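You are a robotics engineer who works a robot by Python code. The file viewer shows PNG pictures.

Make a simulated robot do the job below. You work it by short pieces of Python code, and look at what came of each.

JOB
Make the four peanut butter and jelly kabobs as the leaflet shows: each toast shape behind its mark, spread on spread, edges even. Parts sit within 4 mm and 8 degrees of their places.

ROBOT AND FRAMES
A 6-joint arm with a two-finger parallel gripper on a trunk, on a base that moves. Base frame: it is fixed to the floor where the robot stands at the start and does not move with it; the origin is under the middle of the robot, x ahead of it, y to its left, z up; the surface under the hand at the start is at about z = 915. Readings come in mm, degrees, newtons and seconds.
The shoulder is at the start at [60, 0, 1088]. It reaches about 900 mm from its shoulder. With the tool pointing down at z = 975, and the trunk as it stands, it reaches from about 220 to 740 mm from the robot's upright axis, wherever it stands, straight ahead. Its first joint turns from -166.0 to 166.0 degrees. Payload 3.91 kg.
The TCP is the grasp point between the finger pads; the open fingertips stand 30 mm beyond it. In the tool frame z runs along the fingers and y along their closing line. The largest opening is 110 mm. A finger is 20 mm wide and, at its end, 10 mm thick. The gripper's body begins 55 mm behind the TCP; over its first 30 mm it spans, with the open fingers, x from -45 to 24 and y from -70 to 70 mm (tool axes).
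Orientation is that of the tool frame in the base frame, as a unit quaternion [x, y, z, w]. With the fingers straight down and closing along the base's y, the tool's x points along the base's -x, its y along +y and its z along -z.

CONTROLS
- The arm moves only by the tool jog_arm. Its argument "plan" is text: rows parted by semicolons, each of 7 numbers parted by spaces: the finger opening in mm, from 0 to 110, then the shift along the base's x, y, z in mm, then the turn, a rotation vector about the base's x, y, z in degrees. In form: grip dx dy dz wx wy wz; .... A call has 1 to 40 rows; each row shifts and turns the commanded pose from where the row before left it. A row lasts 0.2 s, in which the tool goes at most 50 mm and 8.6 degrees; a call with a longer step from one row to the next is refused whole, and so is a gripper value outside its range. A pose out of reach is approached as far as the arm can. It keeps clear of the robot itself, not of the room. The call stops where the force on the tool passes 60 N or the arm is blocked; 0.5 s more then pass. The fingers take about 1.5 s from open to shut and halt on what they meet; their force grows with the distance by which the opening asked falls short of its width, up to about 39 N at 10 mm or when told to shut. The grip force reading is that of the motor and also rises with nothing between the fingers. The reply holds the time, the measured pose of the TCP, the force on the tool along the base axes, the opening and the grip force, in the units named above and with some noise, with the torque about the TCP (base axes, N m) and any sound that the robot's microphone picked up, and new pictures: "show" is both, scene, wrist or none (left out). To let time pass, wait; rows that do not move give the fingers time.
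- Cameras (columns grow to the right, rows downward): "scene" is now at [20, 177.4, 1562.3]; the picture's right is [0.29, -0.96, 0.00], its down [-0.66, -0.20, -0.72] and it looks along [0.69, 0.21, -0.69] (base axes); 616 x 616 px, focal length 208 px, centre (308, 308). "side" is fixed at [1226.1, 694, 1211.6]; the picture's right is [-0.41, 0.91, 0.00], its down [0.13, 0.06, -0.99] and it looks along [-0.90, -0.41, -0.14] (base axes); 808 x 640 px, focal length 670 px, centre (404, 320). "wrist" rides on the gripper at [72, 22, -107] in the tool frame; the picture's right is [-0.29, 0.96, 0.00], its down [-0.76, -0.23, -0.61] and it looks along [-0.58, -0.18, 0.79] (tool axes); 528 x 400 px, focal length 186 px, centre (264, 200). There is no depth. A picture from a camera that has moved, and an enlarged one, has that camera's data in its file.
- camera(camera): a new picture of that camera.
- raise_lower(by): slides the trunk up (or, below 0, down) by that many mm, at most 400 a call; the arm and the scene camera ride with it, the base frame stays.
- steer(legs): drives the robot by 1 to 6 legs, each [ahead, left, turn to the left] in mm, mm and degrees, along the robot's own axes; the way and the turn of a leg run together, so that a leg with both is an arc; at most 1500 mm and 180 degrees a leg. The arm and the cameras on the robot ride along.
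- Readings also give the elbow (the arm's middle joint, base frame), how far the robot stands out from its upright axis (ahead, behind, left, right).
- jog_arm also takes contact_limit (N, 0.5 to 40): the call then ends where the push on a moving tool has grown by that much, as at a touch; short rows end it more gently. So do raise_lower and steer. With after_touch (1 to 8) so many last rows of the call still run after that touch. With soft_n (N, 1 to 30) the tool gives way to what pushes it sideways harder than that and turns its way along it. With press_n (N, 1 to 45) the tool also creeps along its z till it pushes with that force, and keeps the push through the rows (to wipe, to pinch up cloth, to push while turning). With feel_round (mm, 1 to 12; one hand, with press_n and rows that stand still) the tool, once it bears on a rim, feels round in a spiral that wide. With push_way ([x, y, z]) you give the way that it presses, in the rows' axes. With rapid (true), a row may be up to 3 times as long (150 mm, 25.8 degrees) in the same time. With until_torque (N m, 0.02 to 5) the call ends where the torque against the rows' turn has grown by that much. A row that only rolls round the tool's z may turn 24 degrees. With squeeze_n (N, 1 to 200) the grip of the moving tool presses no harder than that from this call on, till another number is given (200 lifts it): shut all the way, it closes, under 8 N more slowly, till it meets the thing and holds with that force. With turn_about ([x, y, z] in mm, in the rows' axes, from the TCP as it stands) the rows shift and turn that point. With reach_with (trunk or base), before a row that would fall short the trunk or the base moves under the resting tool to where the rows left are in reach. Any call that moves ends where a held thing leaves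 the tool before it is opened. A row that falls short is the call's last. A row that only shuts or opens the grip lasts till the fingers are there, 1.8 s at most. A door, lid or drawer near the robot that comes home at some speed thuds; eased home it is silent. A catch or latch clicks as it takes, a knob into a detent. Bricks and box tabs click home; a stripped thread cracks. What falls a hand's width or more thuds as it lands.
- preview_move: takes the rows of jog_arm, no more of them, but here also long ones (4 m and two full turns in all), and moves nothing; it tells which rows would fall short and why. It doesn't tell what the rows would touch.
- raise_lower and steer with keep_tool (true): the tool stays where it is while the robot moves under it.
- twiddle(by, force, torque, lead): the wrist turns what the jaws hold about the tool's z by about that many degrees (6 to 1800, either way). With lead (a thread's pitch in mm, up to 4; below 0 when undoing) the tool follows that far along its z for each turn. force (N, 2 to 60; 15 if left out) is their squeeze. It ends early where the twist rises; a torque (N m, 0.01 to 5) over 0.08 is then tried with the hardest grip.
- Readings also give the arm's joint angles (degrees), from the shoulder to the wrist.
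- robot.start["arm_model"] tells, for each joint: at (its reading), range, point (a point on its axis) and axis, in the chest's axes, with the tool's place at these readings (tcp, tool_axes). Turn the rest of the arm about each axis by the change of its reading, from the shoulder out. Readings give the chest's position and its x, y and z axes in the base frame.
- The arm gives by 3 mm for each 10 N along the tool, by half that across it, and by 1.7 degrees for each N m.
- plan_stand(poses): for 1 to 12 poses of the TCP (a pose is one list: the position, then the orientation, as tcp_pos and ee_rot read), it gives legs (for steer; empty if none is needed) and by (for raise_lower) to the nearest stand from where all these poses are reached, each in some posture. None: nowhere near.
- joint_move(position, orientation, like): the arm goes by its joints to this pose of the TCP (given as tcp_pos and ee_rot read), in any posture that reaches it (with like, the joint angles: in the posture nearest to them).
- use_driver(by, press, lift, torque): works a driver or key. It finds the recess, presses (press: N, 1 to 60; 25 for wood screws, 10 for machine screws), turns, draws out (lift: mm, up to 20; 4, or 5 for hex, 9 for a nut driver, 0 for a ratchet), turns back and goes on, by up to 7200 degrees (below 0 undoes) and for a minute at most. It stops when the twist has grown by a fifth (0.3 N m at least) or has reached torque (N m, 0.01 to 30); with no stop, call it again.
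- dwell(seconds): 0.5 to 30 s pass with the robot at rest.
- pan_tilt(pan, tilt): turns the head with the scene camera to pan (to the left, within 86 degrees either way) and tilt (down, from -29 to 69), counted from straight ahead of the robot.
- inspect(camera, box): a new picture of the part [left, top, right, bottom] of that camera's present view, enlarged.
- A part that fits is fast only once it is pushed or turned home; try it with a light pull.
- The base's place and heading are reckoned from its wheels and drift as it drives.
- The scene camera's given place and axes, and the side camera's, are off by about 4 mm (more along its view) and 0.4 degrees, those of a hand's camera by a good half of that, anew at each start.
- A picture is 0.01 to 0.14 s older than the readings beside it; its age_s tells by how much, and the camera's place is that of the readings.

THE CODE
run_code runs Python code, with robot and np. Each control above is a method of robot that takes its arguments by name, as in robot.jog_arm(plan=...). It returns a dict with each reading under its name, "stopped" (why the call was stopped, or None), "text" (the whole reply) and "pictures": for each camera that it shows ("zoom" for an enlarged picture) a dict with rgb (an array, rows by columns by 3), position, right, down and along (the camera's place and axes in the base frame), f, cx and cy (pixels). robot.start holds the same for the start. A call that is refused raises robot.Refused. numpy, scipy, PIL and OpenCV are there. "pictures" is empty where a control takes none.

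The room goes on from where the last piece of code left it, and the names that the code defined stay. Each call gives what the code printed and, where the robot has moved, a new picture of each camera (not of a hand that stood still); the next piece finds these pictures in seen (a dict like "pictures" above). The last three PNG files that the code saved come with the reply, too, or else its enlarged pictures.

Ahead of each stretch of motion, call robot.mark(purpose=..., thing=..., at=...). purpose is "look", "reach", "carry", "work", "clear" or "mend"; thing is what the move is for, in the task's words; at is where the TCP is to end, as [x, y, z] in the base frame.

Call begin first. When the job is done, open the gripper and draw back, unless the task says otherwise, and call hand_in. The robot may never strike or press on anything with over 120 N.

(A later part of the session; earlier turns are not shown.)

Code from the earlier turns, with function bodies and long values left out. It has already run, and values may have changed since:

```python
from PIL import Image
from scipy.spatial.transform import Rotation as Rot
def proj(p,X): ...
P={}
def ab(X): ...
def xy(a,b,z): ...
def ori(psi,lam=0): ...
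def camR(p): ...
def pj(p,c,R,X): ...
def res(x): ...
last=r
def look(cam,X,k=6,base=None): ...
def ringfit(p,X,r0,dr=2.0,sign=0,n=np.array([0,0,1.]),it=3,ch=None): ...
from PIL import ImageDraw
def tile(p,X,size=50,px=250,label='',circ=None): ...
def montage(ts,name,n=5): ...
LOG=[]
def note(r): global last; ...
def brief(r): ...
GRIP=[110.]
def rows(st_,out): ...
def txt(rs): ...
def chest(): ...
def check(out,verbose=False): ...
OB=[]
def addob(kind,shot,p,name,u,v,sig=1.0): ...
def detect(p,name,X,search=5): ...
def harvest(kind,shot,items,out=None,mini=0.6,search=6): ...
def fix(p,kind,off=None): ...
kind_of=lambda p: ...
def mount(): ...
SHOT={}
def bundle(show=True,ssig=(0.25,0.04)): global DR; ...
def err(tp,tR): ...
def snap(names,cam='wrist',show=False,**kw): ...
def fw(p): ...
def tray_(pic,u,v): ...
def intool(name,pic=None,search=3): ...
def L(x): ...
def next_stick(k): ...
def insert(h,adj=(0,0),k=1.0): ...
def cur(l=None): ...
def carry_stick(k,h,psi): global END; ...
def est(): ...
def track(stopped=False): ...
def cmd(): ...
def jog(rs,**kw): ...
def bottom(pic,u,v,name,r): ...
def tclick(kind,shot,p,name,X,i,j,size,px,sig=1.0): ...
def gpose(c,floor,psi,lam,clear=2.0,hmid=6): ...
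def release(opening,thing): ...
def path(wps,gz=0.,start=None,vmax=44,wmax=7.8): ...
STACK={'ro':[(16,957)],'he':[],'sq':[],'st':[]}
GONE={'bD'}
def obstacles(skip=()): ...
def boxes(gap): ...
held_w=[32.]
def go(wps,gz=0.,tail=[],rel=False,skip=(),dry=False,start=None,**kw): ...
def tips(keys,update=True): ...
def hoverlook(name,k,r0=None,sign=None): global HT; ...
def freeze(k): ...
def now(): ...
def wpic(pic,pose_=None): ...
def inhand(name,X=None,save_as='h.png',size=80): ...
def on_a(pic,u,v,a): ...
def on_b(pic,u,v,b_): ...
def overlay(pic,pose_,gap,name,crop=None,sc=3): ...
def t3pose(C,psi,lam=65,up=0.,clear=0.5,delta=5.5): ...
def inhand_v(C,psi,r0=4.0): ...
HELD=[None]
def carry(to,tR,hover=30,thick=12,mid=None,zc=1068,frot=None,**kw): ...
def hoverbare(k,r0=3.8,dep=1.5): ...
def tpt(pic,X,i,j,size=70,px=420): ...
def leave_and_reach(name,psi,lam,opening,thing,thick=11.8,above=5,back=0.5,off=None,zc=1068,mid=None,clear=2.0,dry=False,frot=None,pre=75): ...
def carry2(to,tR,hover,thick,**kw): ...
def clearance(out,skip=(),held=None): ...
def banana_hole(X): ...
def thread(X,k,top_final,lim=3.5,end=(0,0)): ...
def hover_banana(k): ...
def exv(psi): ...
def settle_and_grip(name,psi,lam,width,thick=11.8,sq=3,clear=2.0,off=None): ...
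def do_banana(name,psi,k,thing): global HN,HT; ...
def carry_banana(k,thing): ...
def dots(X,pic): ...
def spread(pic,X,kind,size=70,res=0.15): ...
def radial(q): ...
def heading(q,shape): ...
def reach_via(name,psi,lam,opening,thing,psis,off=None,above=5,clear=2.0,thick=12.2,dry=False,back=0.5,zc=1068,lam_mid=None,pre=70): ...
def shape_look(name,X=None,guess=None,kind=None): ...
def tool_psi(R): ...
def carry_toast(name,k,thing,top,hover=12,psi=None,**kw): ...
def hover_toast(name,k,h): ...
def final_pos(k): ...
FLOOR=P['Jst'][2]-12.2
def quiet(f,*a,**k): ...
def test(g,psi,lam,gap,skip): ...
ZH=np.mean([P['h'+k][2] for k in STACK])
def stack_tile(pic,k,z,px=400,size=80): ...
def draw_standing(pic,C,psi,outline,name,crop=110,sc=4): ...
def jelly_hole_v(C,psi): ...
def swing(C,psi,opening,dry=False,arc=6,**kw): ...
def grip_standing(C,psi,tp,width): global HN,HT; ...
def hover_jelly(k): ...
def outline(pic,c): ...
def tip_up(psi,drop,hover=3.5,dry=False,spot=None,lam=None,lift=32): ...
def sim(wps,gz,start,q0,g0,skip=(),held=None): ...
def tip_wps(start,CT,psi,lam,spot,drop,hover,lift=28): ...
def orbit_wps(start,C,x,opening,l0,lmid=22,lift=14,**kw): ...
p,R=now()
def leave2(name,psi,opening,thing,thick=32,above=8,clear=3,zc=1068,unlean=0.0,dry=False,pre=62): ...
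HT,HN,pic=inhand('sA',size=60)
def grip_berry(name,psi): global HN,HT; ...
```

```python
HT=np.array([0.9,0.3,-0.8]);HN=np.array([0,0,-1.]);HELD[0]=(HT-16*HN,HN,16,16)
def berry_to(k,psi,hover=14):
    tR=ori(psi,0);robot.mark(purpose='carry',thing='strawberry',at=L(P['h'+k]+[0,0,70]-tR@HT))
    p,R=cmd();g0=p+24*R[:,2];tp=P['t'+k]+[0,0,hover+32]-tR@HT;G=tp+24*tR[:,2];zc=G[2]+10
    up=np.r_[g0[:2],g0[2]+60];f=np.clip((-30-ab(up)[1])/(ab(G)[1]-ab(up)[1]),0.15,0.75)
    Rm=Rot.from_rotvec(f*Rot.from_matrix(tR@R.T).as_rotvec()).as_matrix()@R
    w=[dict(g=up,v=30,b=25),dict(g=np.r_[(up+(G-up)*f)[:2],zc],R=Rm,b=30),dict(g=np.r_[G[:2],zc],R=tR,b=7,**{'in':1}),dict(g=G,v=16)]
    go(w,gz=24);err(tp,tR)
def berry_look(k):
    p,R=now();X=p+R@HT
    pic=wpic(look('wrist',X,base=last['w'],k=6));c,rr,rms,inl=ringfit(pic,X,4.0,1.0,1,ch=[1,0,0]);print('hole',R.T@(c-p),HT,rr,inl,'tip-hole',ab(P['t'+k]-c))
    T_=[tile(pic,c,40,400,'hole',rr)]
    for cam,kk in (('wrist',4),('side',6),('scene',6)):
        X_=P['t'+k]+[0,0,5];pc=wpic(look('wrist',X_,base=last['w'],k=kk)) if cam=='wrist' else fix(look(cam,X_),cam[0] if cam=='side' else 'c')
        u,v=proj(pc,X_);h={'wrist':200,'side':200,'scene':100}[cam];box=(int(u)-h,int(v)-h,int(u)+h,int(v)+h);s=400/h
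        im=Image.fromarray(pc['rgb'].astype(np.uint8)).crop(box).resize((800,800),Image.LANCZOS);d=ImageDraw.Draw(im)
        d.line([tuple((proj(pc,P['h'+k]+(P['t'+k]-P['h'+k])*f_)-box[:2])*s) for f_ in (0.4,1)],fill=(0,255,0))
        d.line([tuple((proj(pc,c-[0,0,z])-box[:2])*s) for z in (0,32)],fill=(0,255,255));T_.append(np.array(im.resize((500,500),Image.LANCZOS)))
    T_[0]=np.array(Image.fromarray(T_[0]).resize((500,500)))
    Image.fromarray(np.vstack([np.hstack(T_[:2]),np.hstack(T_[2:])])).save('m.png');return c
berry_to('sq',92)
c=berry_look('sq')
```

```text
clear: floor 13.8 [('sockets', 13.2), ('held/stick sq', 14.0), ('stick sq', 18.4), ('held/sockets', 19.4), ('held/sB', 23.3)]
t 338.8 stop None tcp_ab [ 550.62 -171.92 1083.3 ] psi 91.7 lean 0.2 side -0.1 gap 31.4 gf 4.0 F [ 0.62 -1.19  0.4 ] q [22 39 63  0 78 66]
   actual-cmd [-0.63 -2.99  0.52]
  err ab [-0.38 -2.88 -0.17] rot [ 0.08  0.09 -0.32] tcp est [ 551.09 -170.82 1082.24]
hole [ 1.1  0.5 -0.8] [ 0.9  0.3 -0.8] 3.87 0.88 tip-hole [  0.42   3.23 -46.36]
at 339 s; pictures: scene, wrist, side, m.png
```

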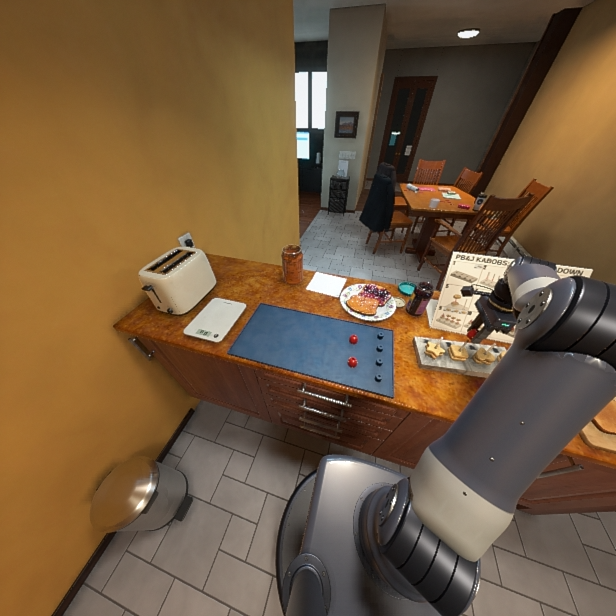

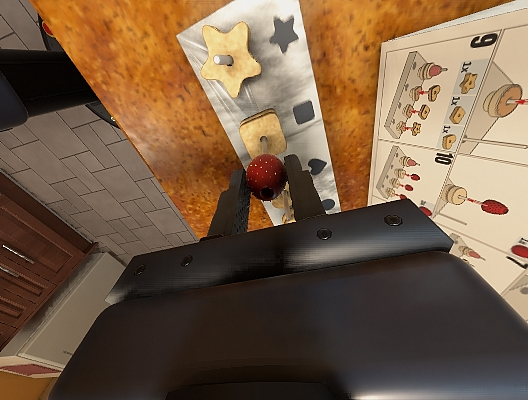

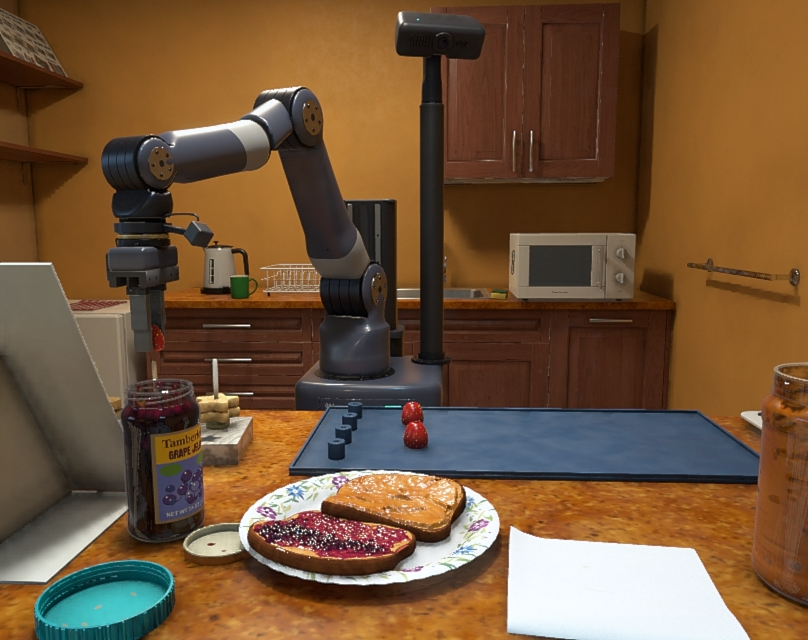

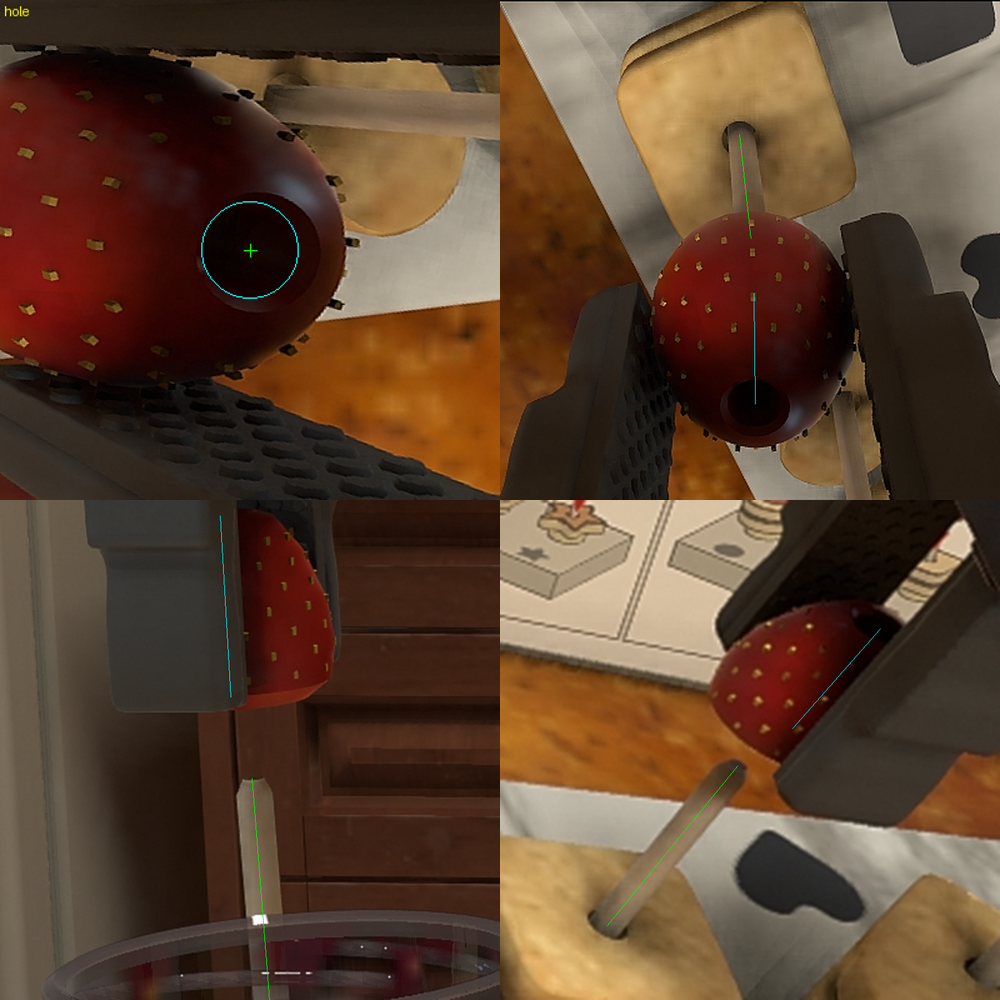

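```python
def thread_berry(X,k,top_final,lim=3.5,end=(0,0)):
    tip=P['t'+k];base=P['h'+k]+xy(end[0],end[1],0);zon=tip[2]+22
    def line(z):
        f=np.clip((zon-z)/(zon-top_final-10),0,1);return tip*(1-f)+base*f
    n=int(np.ceil((X[2]-top_final-3)/4.9));zs=np.r_[np.linspace(X[2],top_final+3,n+1)[1:],top_final+1.2,top_final];pts=[]
    for i,z in enumerate(zs):
        q=line(z);f=min(1,(i+1)/2);pts.append(np.r_[X[:2]*(1-f)+q[:2]*f,z])
    d=np.diff(np.vstack([X,pts]),axis=0);z0=est()[0][2]
    r=jog([[GRIP[0],*x,0,0,0] for x in d],contact_limit=lim);left=X[2]-top_final-(z0-est()[0][2]);print('left to go',left);return left
def berry_check(k):
    p,R=now();X=p+R@HT;print('hole rel. to axis',ab(X-P['h'+k]));T_=[]
    for cam,kk in (('wrist',3),('side',6),('scene',6)):
        X_=P['h'+k]+[0,0,55];pc=wpic(look('wrist',X_,base=last['w'],k=kk)) if cam=='wrist' else fix(look(cam,X_),cam[0] if cam=='side' else 'c')
        u,v=proj(pc,X_);h={'wrist':200,'side':260,'scene':100}[cam];box=(int(u)-h,int(v)-h,int(u)+h,int(v)+h);s=280/h
        im=Image.fromarray(pc['rgb'].astype(np.uint8)).crop(box).resize((560,560),Image.LANCZOS);d=ImageDraw.Draw(im)
        d.line([tuple((proj(pc,P['h'+k]+[0,0,z])-box[:2])*s) for z in (37.4,91.5)],fill=(0,255,0))
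        th=np.linspace(0,2*np.pi,30)
        for z,r_ in ((70,4),(91.5,1.75)): d.line([tuple(x_) for x_ in (proj(pc,P['h'+k]+np.c_[r_*np.cos(th),r_*np.sin(th),z+0*th])-box[:2])*s],fill=(0,255,255))
        T_.append(np.array(im))
    Image.fromarray(np.hstack(T_)).save('m.png')
HT=R.T@(c-p) if False else np.array([1.1,0.4,-0.8])
left=thread_berry(c+xy(0,0.7,0),'sq',ZH+70.6)
berry_check('sq')
```

```text
t 342.9 stop None tcp_ab [ 546.48 -166.73 1015.  ] psi 92.2 lean 0.0 side -0.2 gap 31.4 gf 3.7 F [ 1.31 -0.49  0.2 ] q [22 43 69  0 68 66]
   actual-cmd [-1.19  0.1  -0.05]
left to go -0.6664575462029916
hole rel. to axis [-0.83  2.09 70.31]
at 343 s; pictures: scene, wrist, side, m.png
```

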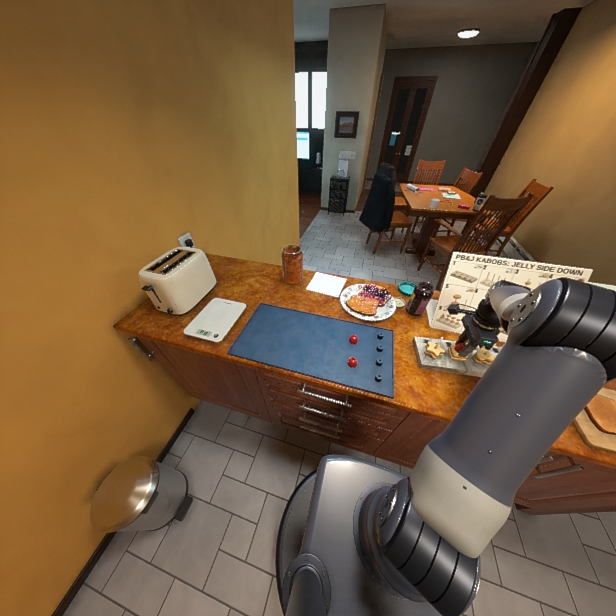

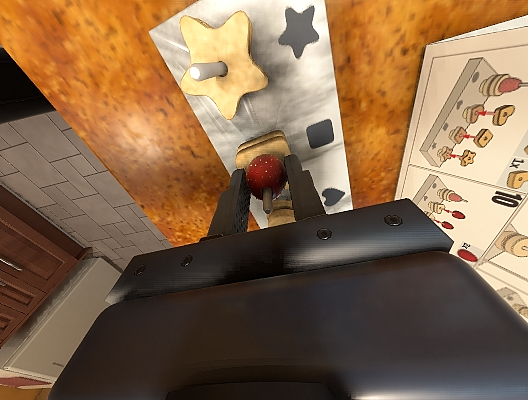

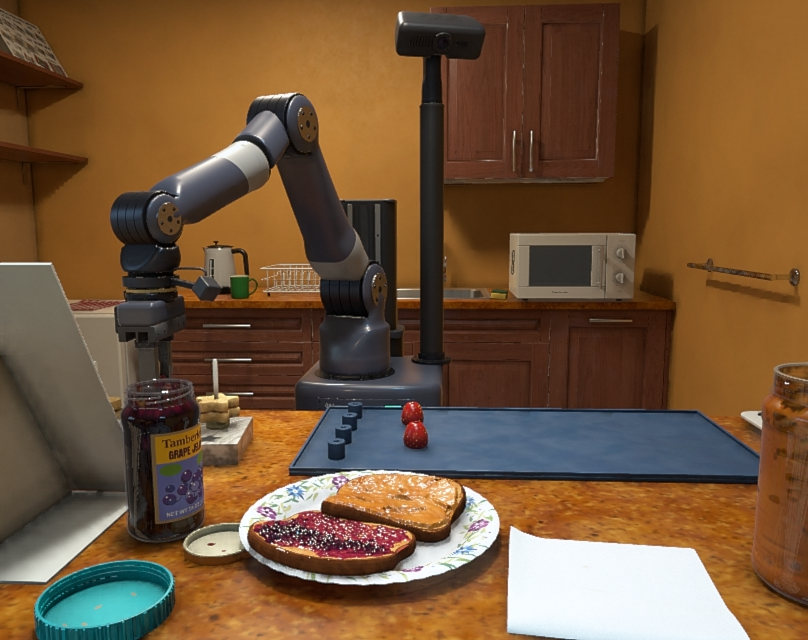

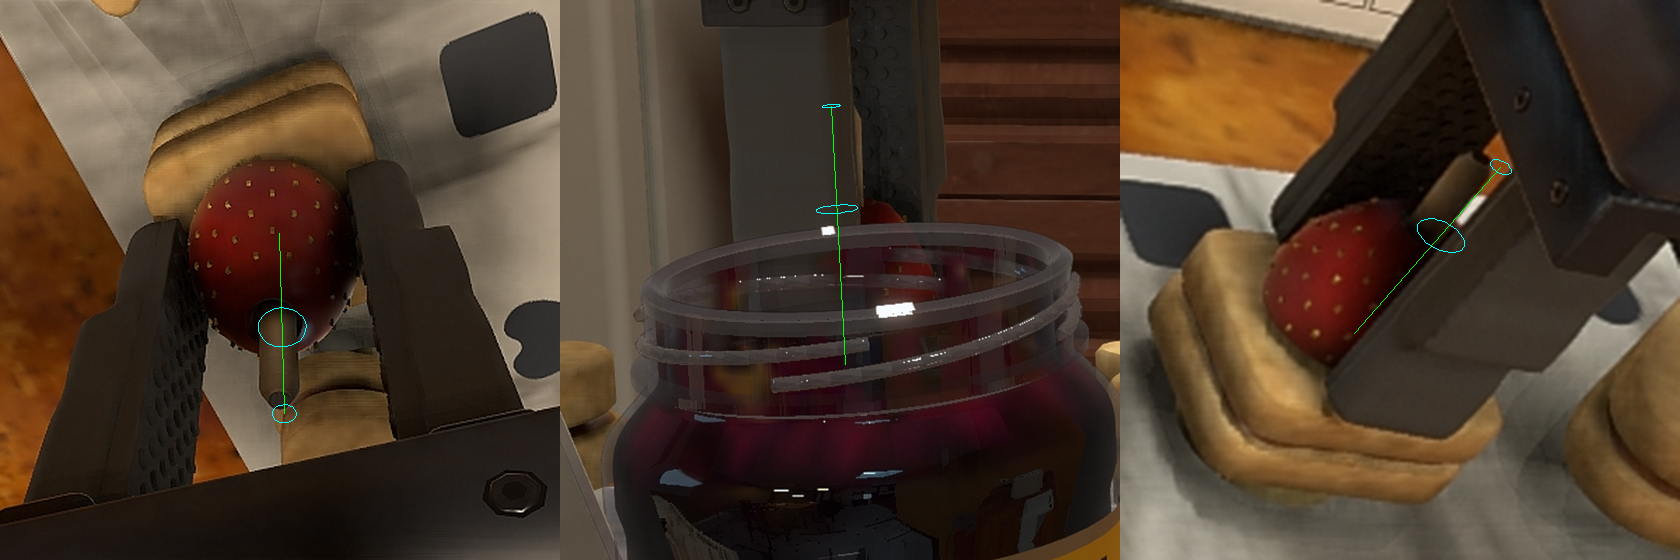

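```python
d=xy(0.5,-2.4,0.1)
robot.mark(purpose='carry',thing='strawberry',at=L(now()[0]+d))
jog([[0,*(d*0.6),0,0,0],[0,*(d*0.4),0,0,0]],contact_limit=3.5)
berry_check('sq')
```

```text
t 343.8 stop None tcp_ab [ 547.74 -168.49 1014.3 ] psi 92.1 lean 0.2 side -0.3 gap 31.4 gf 4.2 F [1.05 1.1  1.6 ] q [22 43 69  0 68 65]
   actual-cmd [-0.12  0.08 -0.17]
hole rel. to axis [ 0.62 -0.39 70.17]
at 344 s; pictures: scene, wrist, side, m.png
```

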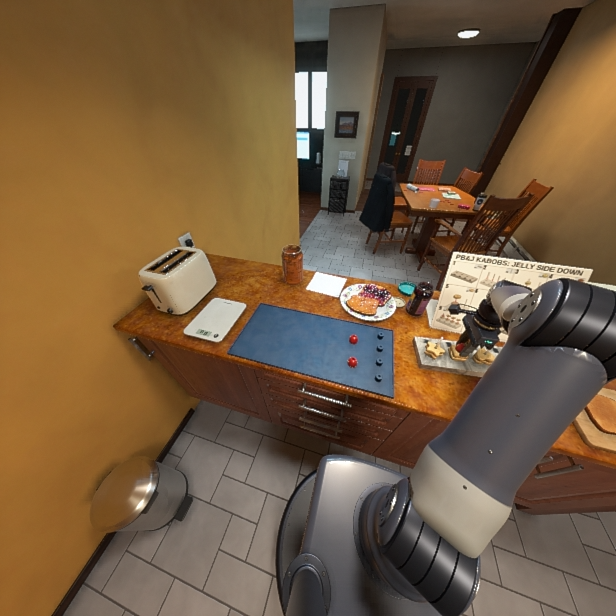

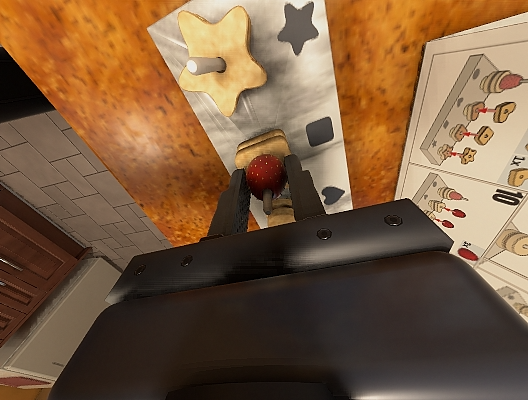

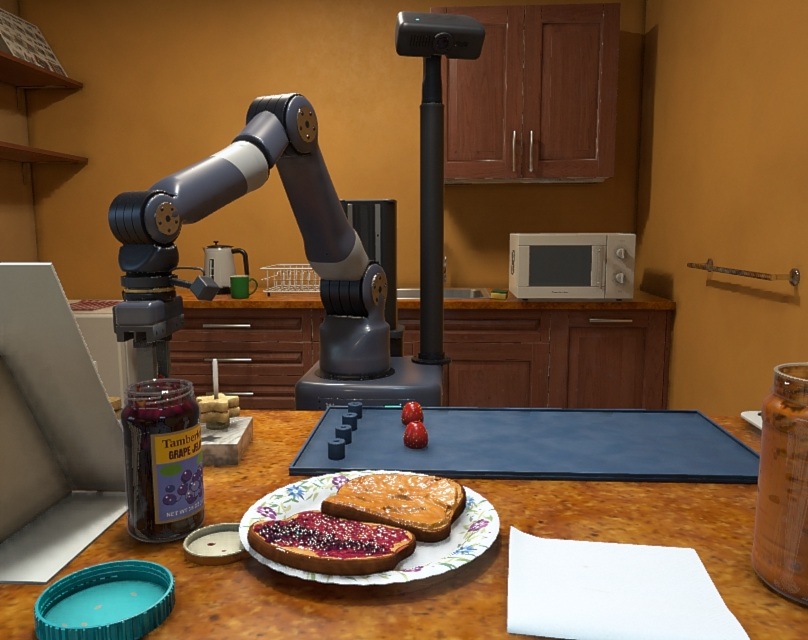

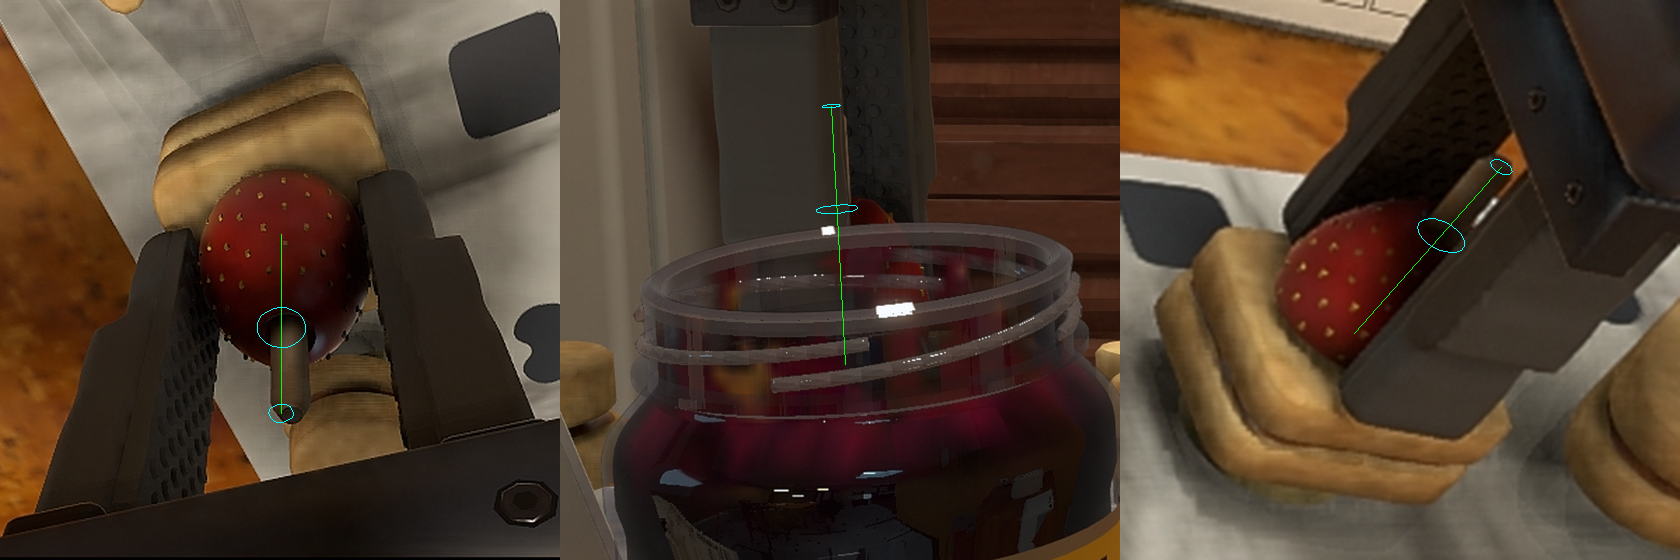

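```python
STACK['sq']+=[(15.5,ZH+55),(9,ZH+70)];HELD[0]=None;P['tsq']=P['hsq']+[0,0,91.5]
release(44,'strawberry')
leave2('sC',92,46,'strawberry')
ts=snap(['sB','sC']); bundle(show=False,ssig=(0.6,0.08));print(SHOT.get(len(LOG)),[o[3] for o in OB if o[1]==len(LOG) and o[0]=='w'])
HT,HN,pic=inhand('sC',size=60)
tips(['st','sq','he','ro'],update=False)
```

```text
t 344.5 stop None tcp_ab [ 548.14 -168.85 1014.3 ] psi 92.1 lean 0.2 side -0.3 gap 43.8 gf 0.0 F [-0.91 -0.72  0.4 ] q [22 43 69  0 68 65]
   ['mean force: [0.11, 0.6, 0.58]']
   actual-cmd [-0.38  0.17 -0.58]
   clear: floor 11.2 [('part sq 3', 6.6), ('sC', 8.1), ('part sq 4', 13.0), ('part sq 2', 15.4), ('stick sq', 19.1)]
t 348.6 stop None tcp_ab [538.48 176.64 959.5 ] psi 92.1 lean -0.1 side 0.1 gap 45.7 gf 0.1 F [-0.28  0.11  0.4 ] q [-18  44  79   0  57 105]
   actual-cmd [ 0.47  1.14 -1.89]
  err ab [-0.02  1.16 -1.41] rot [-0.1   0.07  0.16] tcp est [537.83 177.02 961.24]
[-0.53 -0.99  0.44  0.03  0.   -0.06] ['sB', 'sC']
in hand sC [-2.09  0.34  6.39] r 4.77 0.72 world [537.86 175.61 953.87]
tip st [ 539.34  -98.35 1037.35] moved [ 0.4  -8.05] bright 75
tip sq [ 550.48 -159.73 1036.98] moved [2.7  7.05] bright 73
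tip he [ 557.89 -243.31 1037.35] moved [1.1  0.15] bright 220
tip ro [ 565.25 -321.15 1037.35] moved [0.2  1.35] bright 217
at 349 s; pictures: scene, wrist, side, h.png, t.png
```

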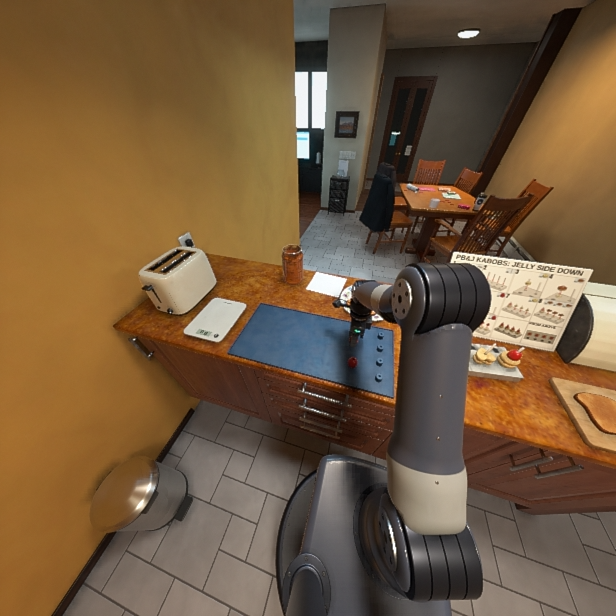

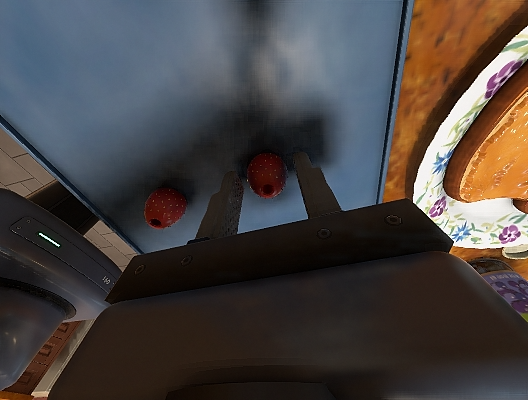

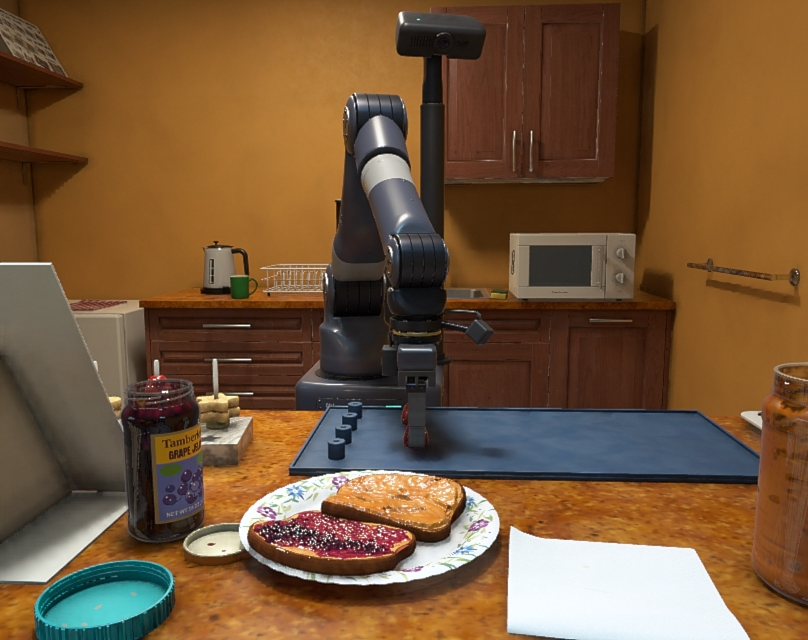

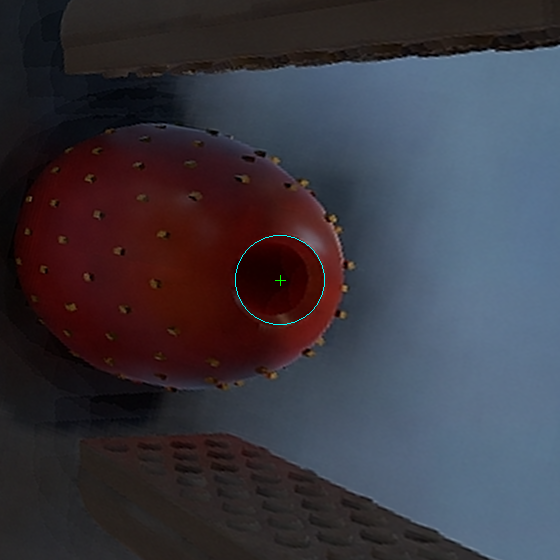

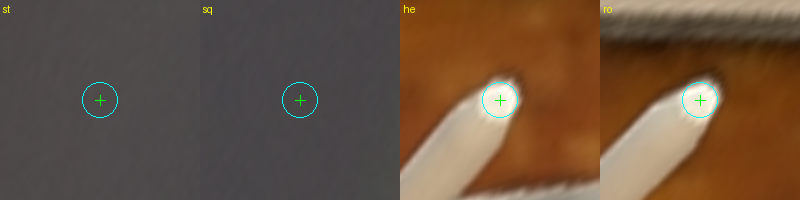

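```python
P['the']=xy(557.89,-243.31,P['the'][2])
P['sC']=P['sC']+xy(0,0.6,0)
def grip_berry(name,psi):
    global HT,HN
    pic=wpic(look('wrist',P[name],base=last['w']));c,rr,rms,inl=ringfit(pic,P[name],3.9,0.6,1,ch=[1,0,0])
    if inl<0.6 or np.linalg.norm(c-P[name])>1.5: c=P[name];print('using the stored place')
    tp,tR=gpose(c,FLOOR,psi,0,3.5);p,R=now();d=tp-p;print('correction',ab(d),rr,inl);held_w[0]=30
    w=np.degrees(Rot.from_matrix(tR@R.T).as_rotvec())
    jog([[41,*(d*0.6),*(w*0.6)],[38,*(d*0.4),*(w*0.4)],[0,0,0,0,0,0,0],[0,0,0,0,0,0,0]],squeeze_n=2.5)
    p,R=now();pic=wpic(look('wrist',P[name],base=last['w']));c,rr,rms,inl=detect(pic,name,P[name],3);HT=R.T@(c-p);print('in hand',HT,rr,inl)
    Image.fromarray(tile(pic,c,size=50,px=500,circ=rr)).save('h.png')
    HT[1]=0.4;HN=np.array([0,0,-1.]);GONE.add(name);freeze(name);HELD[0]=(HT-16*HN,HN,16,16)
grip_berry('sC',92)
assert 28<last['finger_gap']<34
berry_to('he',92)
c=berry_look('he')
```

```text
correction [ 0.5  -1.17 -5.33] 3.93 0.82
t 350.3 stop None tcp_ab [538.3 173.6 957.2] psi 91.6 lean -0.2 side 0.3 gap 32.2 gf 2.3 F [-0.15 -2.4   2.3 ] q [-17  44  79   0  56 105]
   ['mean force: [0.14, -0.78, 1.72]']
   actual-cmd [ 0.54 -0.03 -0.08]
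in hand [-0.27  0.3   3.07] 4.82 0.81
   clear: floor 17.4 [('held/stick he', 14.0), ('stick he', 21.7), ('held/stick st', 24.0), ('held/stick sq', 24.4), ('stick st', 29.1)]
t 354.4 stop None tcp_ab [ 557.39 -244.01 1086.4 ] psi 92.2 lean 0.1 side 0.2 gap 32.2 gf 2.5 F [ 0.09 -0.04  0.2 ] q [28 45 52  0 82 59]
   actual-cmd [ 0.27 -0.78  0.24]
  err ab [0.77 0.03 0.07] rot [ 0.12 -0.17  0.11] tcp est [ 558.25 -243.02 1086.49]
hole [-0.42  0.43  3.06] [-0.27  0.4   3.07] 4.71 0.72 tip-hole [ -0.38   0.6  -46.03]
at 354 s; pictures: scene, wrist, side, h.png, m.png
```

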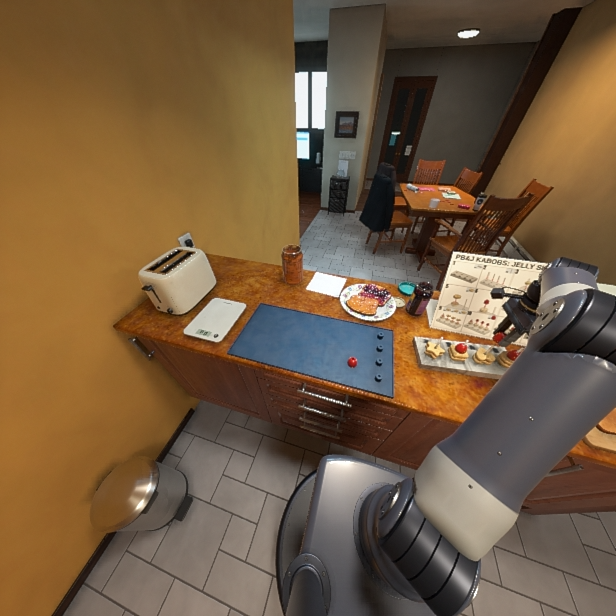

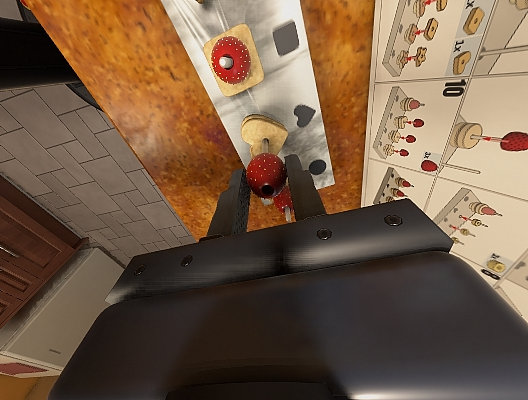

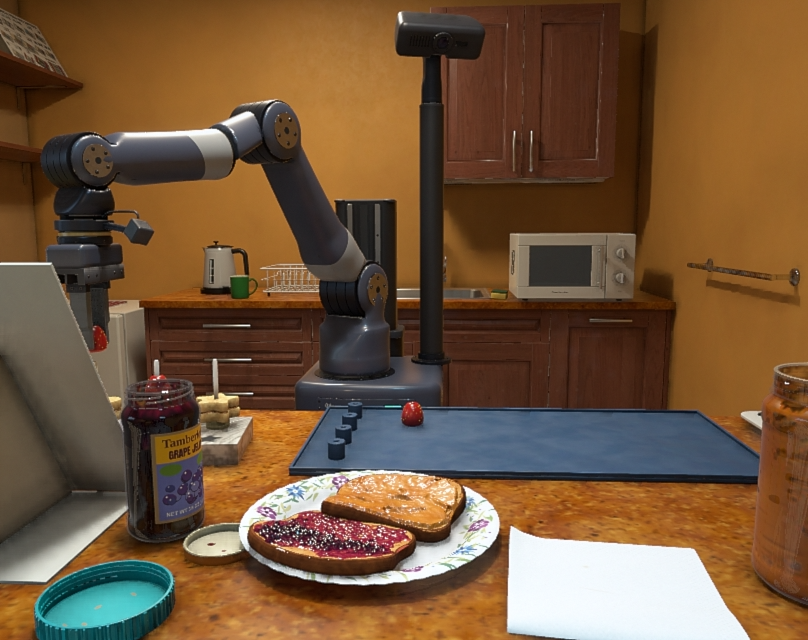

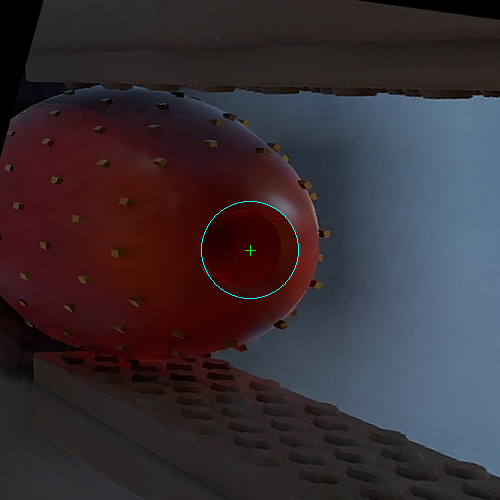

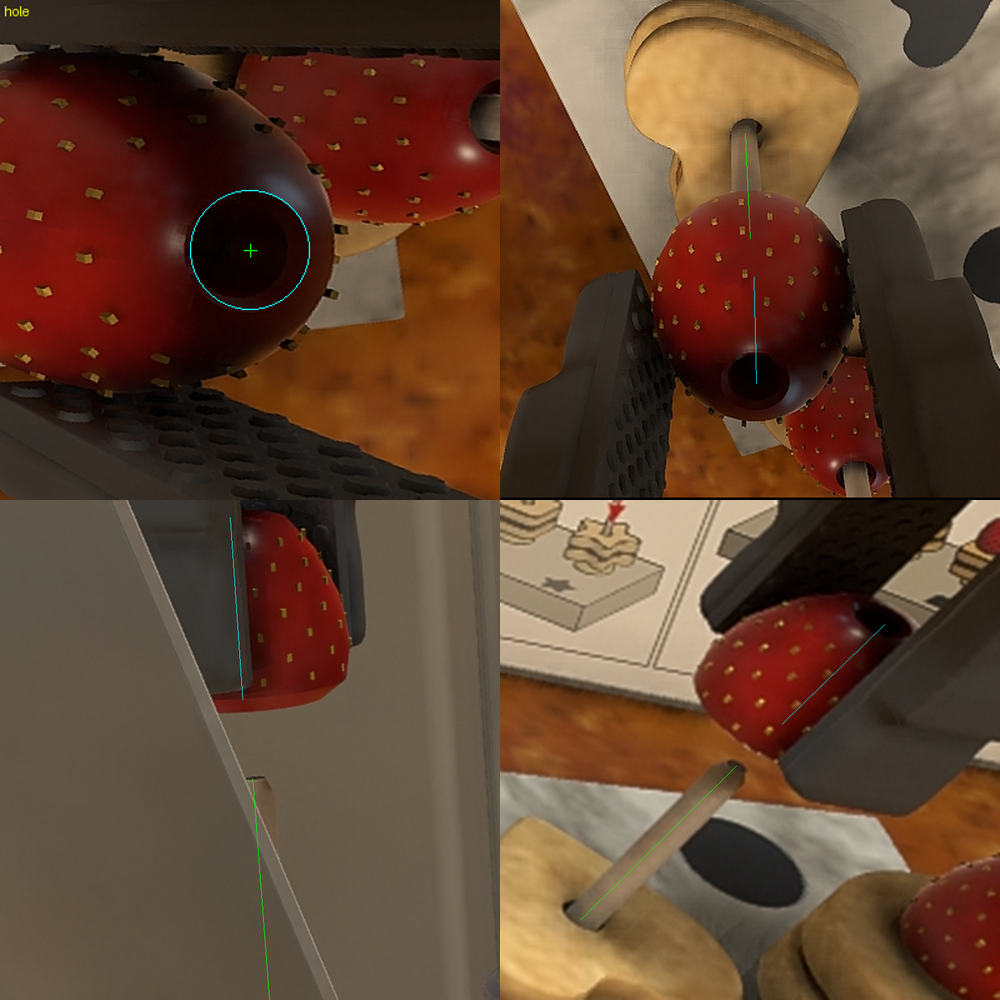

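```python
HT=np.array([0.3,0.4,3.06]);c=now()[0]+now()[1]@HT
left=thread_berry(c,'he',ZH+70.6,end=(0,-1.2))
berry_check('he')
```

```text
t 357.9 stop None tcp_ab [ 557.1  -243.91 1019.4 ] psi 92.2 lean 0.3 side 0.2 gap 32.2 gf 2.7 F [-0.46  0.49 -0.8 ] q [29 49 58  0 73 58]
   actual-cmd [-0.16 -0.16  0.61]
left to go 0.3219406645513345
hole rel. to axis [-0.29 -0.63 71.23]
at 358 s; pictures: scene, wrist, side, m.png
```

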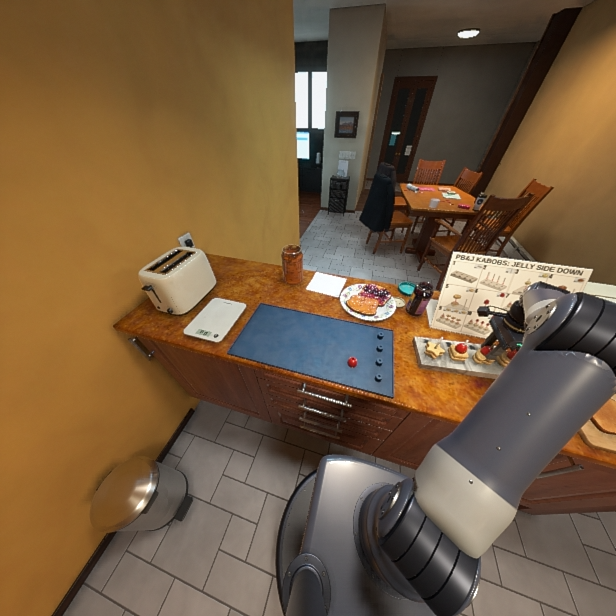

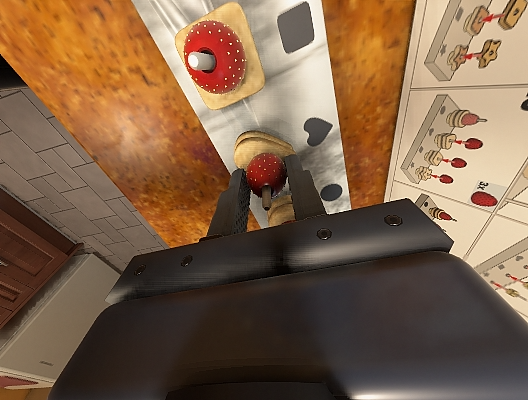

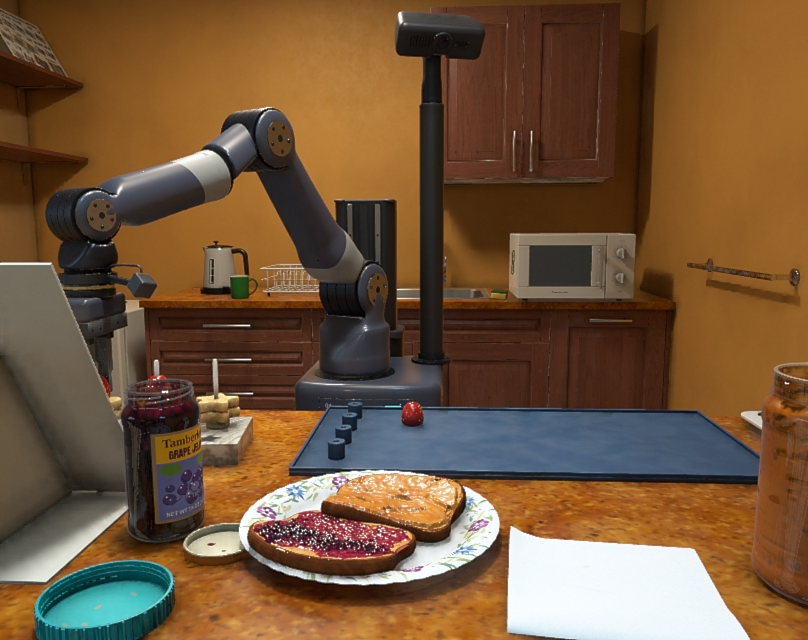

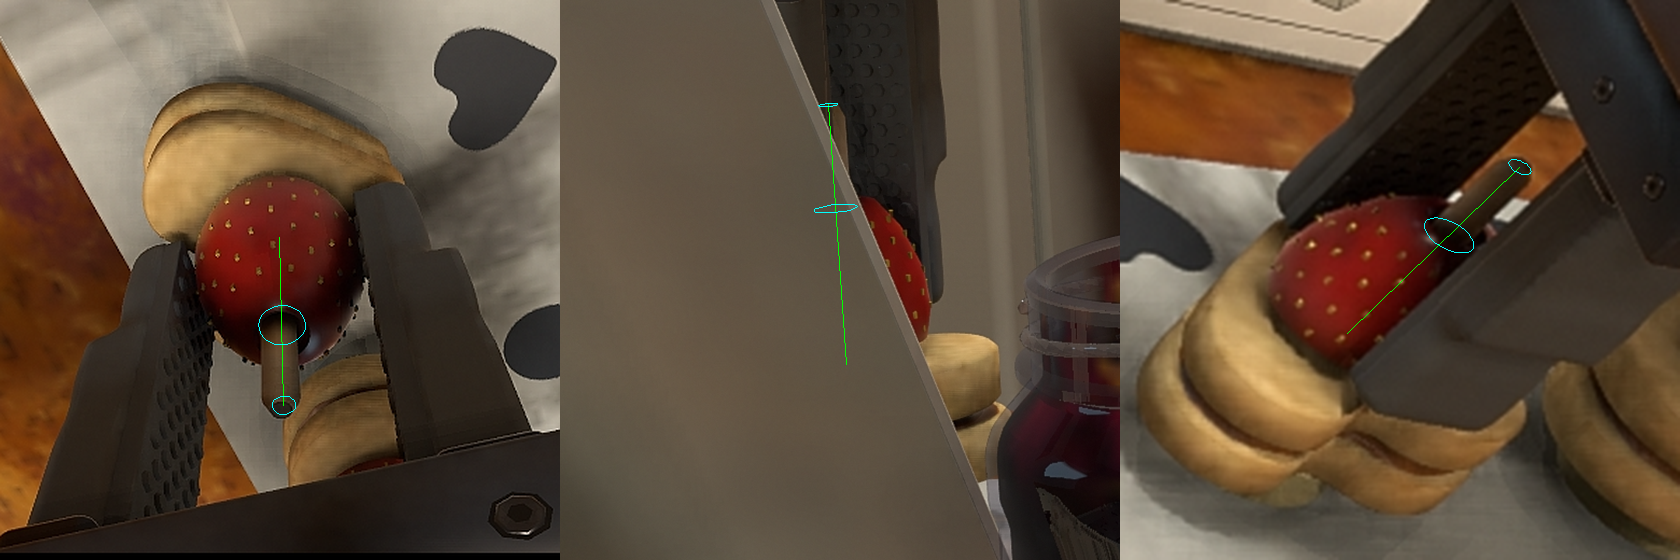

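```python
STACK['he']+=[(15.5,ZH+55),(9,ZH+70)];HELD[0]=None;P['the']=P['hhe']+[0,0,91.5]
release(44,'strawberry')
leave2('sB',92,46,'strawberry')
ts=snap(['sB']); bundle(show=False,ssig=(0.6,0.08));print(SHOT.get(len(LOG)),[o[3] for o in OB if o[1]==len(LOG) and o[0]=='w'])
HT,HN,pic=inhand('sB',size=60)
```

```text
t 358.5 stop None tcp_ab [ 556.78 -243.36 1019.6 ] psi 92.2 lean 0.3 side 0.2 gap 44.3 gf 0.0 F [ 1.1 -0.2 -0.1] q [29 49 58  0 73 58]
   ['mean force: [-0.02, 0.35, -0.16]']
   actual-cmd [-0.35  0.35  0.79]
   clear: floor 11.2 [('part he 3', 6.5), ('sB', 8.1), ('part he 4', 12.5), ('stick he', 18.6), ('part he 2', 19.8)]
t 363.1 stop None tcp_ab [437.25 166.82 962.6 ] psi 92.1 lean 0.0 side 0.0 gap 45.5 gf 0.0 F [0.86 0.85 0.4 ] q [-20  32  99   0  49 108]
   actual-cmd [-1.47  0.76  0.71]
  err ab [-1.62  2.32  1.76] rot [-0.07  0.09  0.07] tcp est [437.38 169.67 964.4 ]
[ 0.43  0.44  0.02 -0.02  0.02  0.  ] ['sB']
in hand sB [-1.72  1.24 11.11] r 3.96 0.97 world [439.02 167.48 953.56]
at 363 s; pictures: scene, wrist, side, h.png
```

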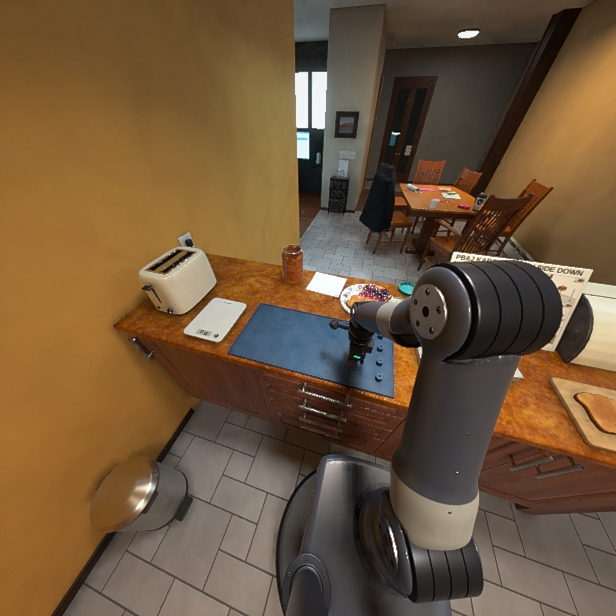

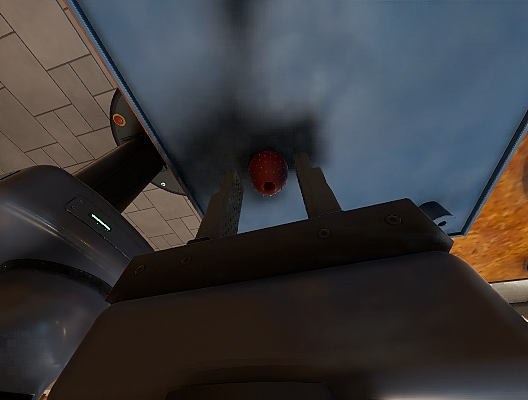

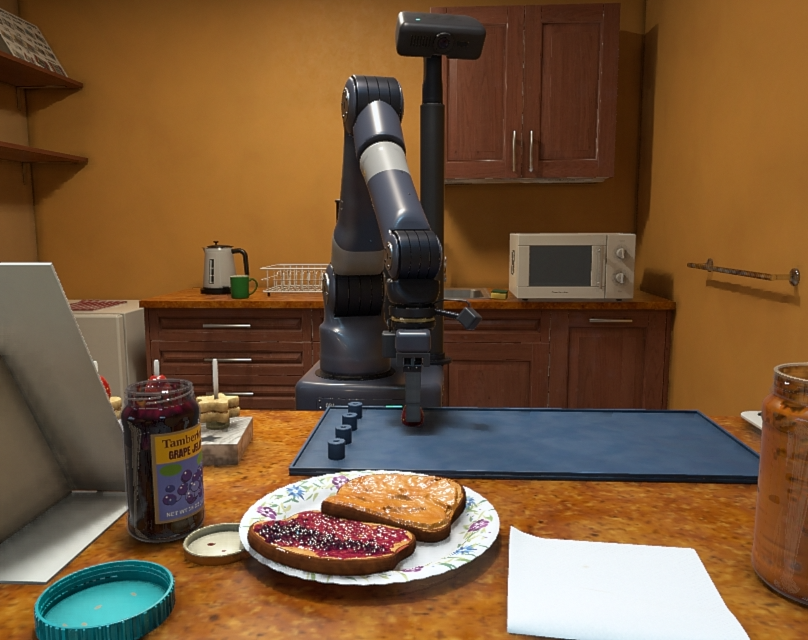

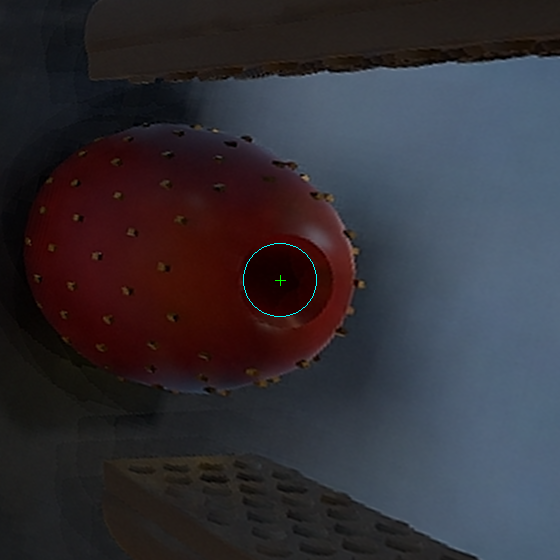

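```python
P['tst']=xy(538.84,-90.15,P['tst'][2])
grip_berry('sB',92)
assert 28<last['finger_gap']<34
berry_to('st',92)
c=berry_look('st')
```

```text
correction [ 1.27 -1.71 -9.74] 3.97 0.9
t 364.7 stop None tcp_ab [439.99 164.73 953.8 ] psi 92.1 lean -0.1 side 0.2 gap 32.2 gf 2.3 F [ 0.91 -0.13 -0.6 ] q [-20  33 100   0  47 107]
   ['mean force: [-0.19, 0.02, 0.21]']
   actual-cmd [ 0.19 -0.77  0.02]
in hand [ 0.7   0.93 -0.11] 4.32 0.59
   clear: floor 13.3 [('held/stick st', 14.0), ('stick st', 18.9), ('held/stick sq', 59.9), ('held/sockets', 61.1), ('held/part sq 4', 63.1)]
t 367.7 stop None tcp_ab [ 540.41  -92.77 1083.4 ] psi 92.1 lean 0.1 side -0.3 gap 32.2 gf 1.9 F [-0.84  0.32  0.6 ] q [14 34 71  0 75 73]
   actual-cmd [ 2.54 -0.85 -0.11]
  err ab [ 3.87 -0.06 -0.27] rot [0.02 0.31 0.07] tcp est [ 542.33  -90.92 1082.97]
hole [ 1.43  0.48 -0.11] [ 0.7   0.4  -0.11] 3.92 0.9 tip-hole [ -2.96   0.26 -45.94]
at 368 s; pictures: scene, wrist, side, h.png, m.png
```

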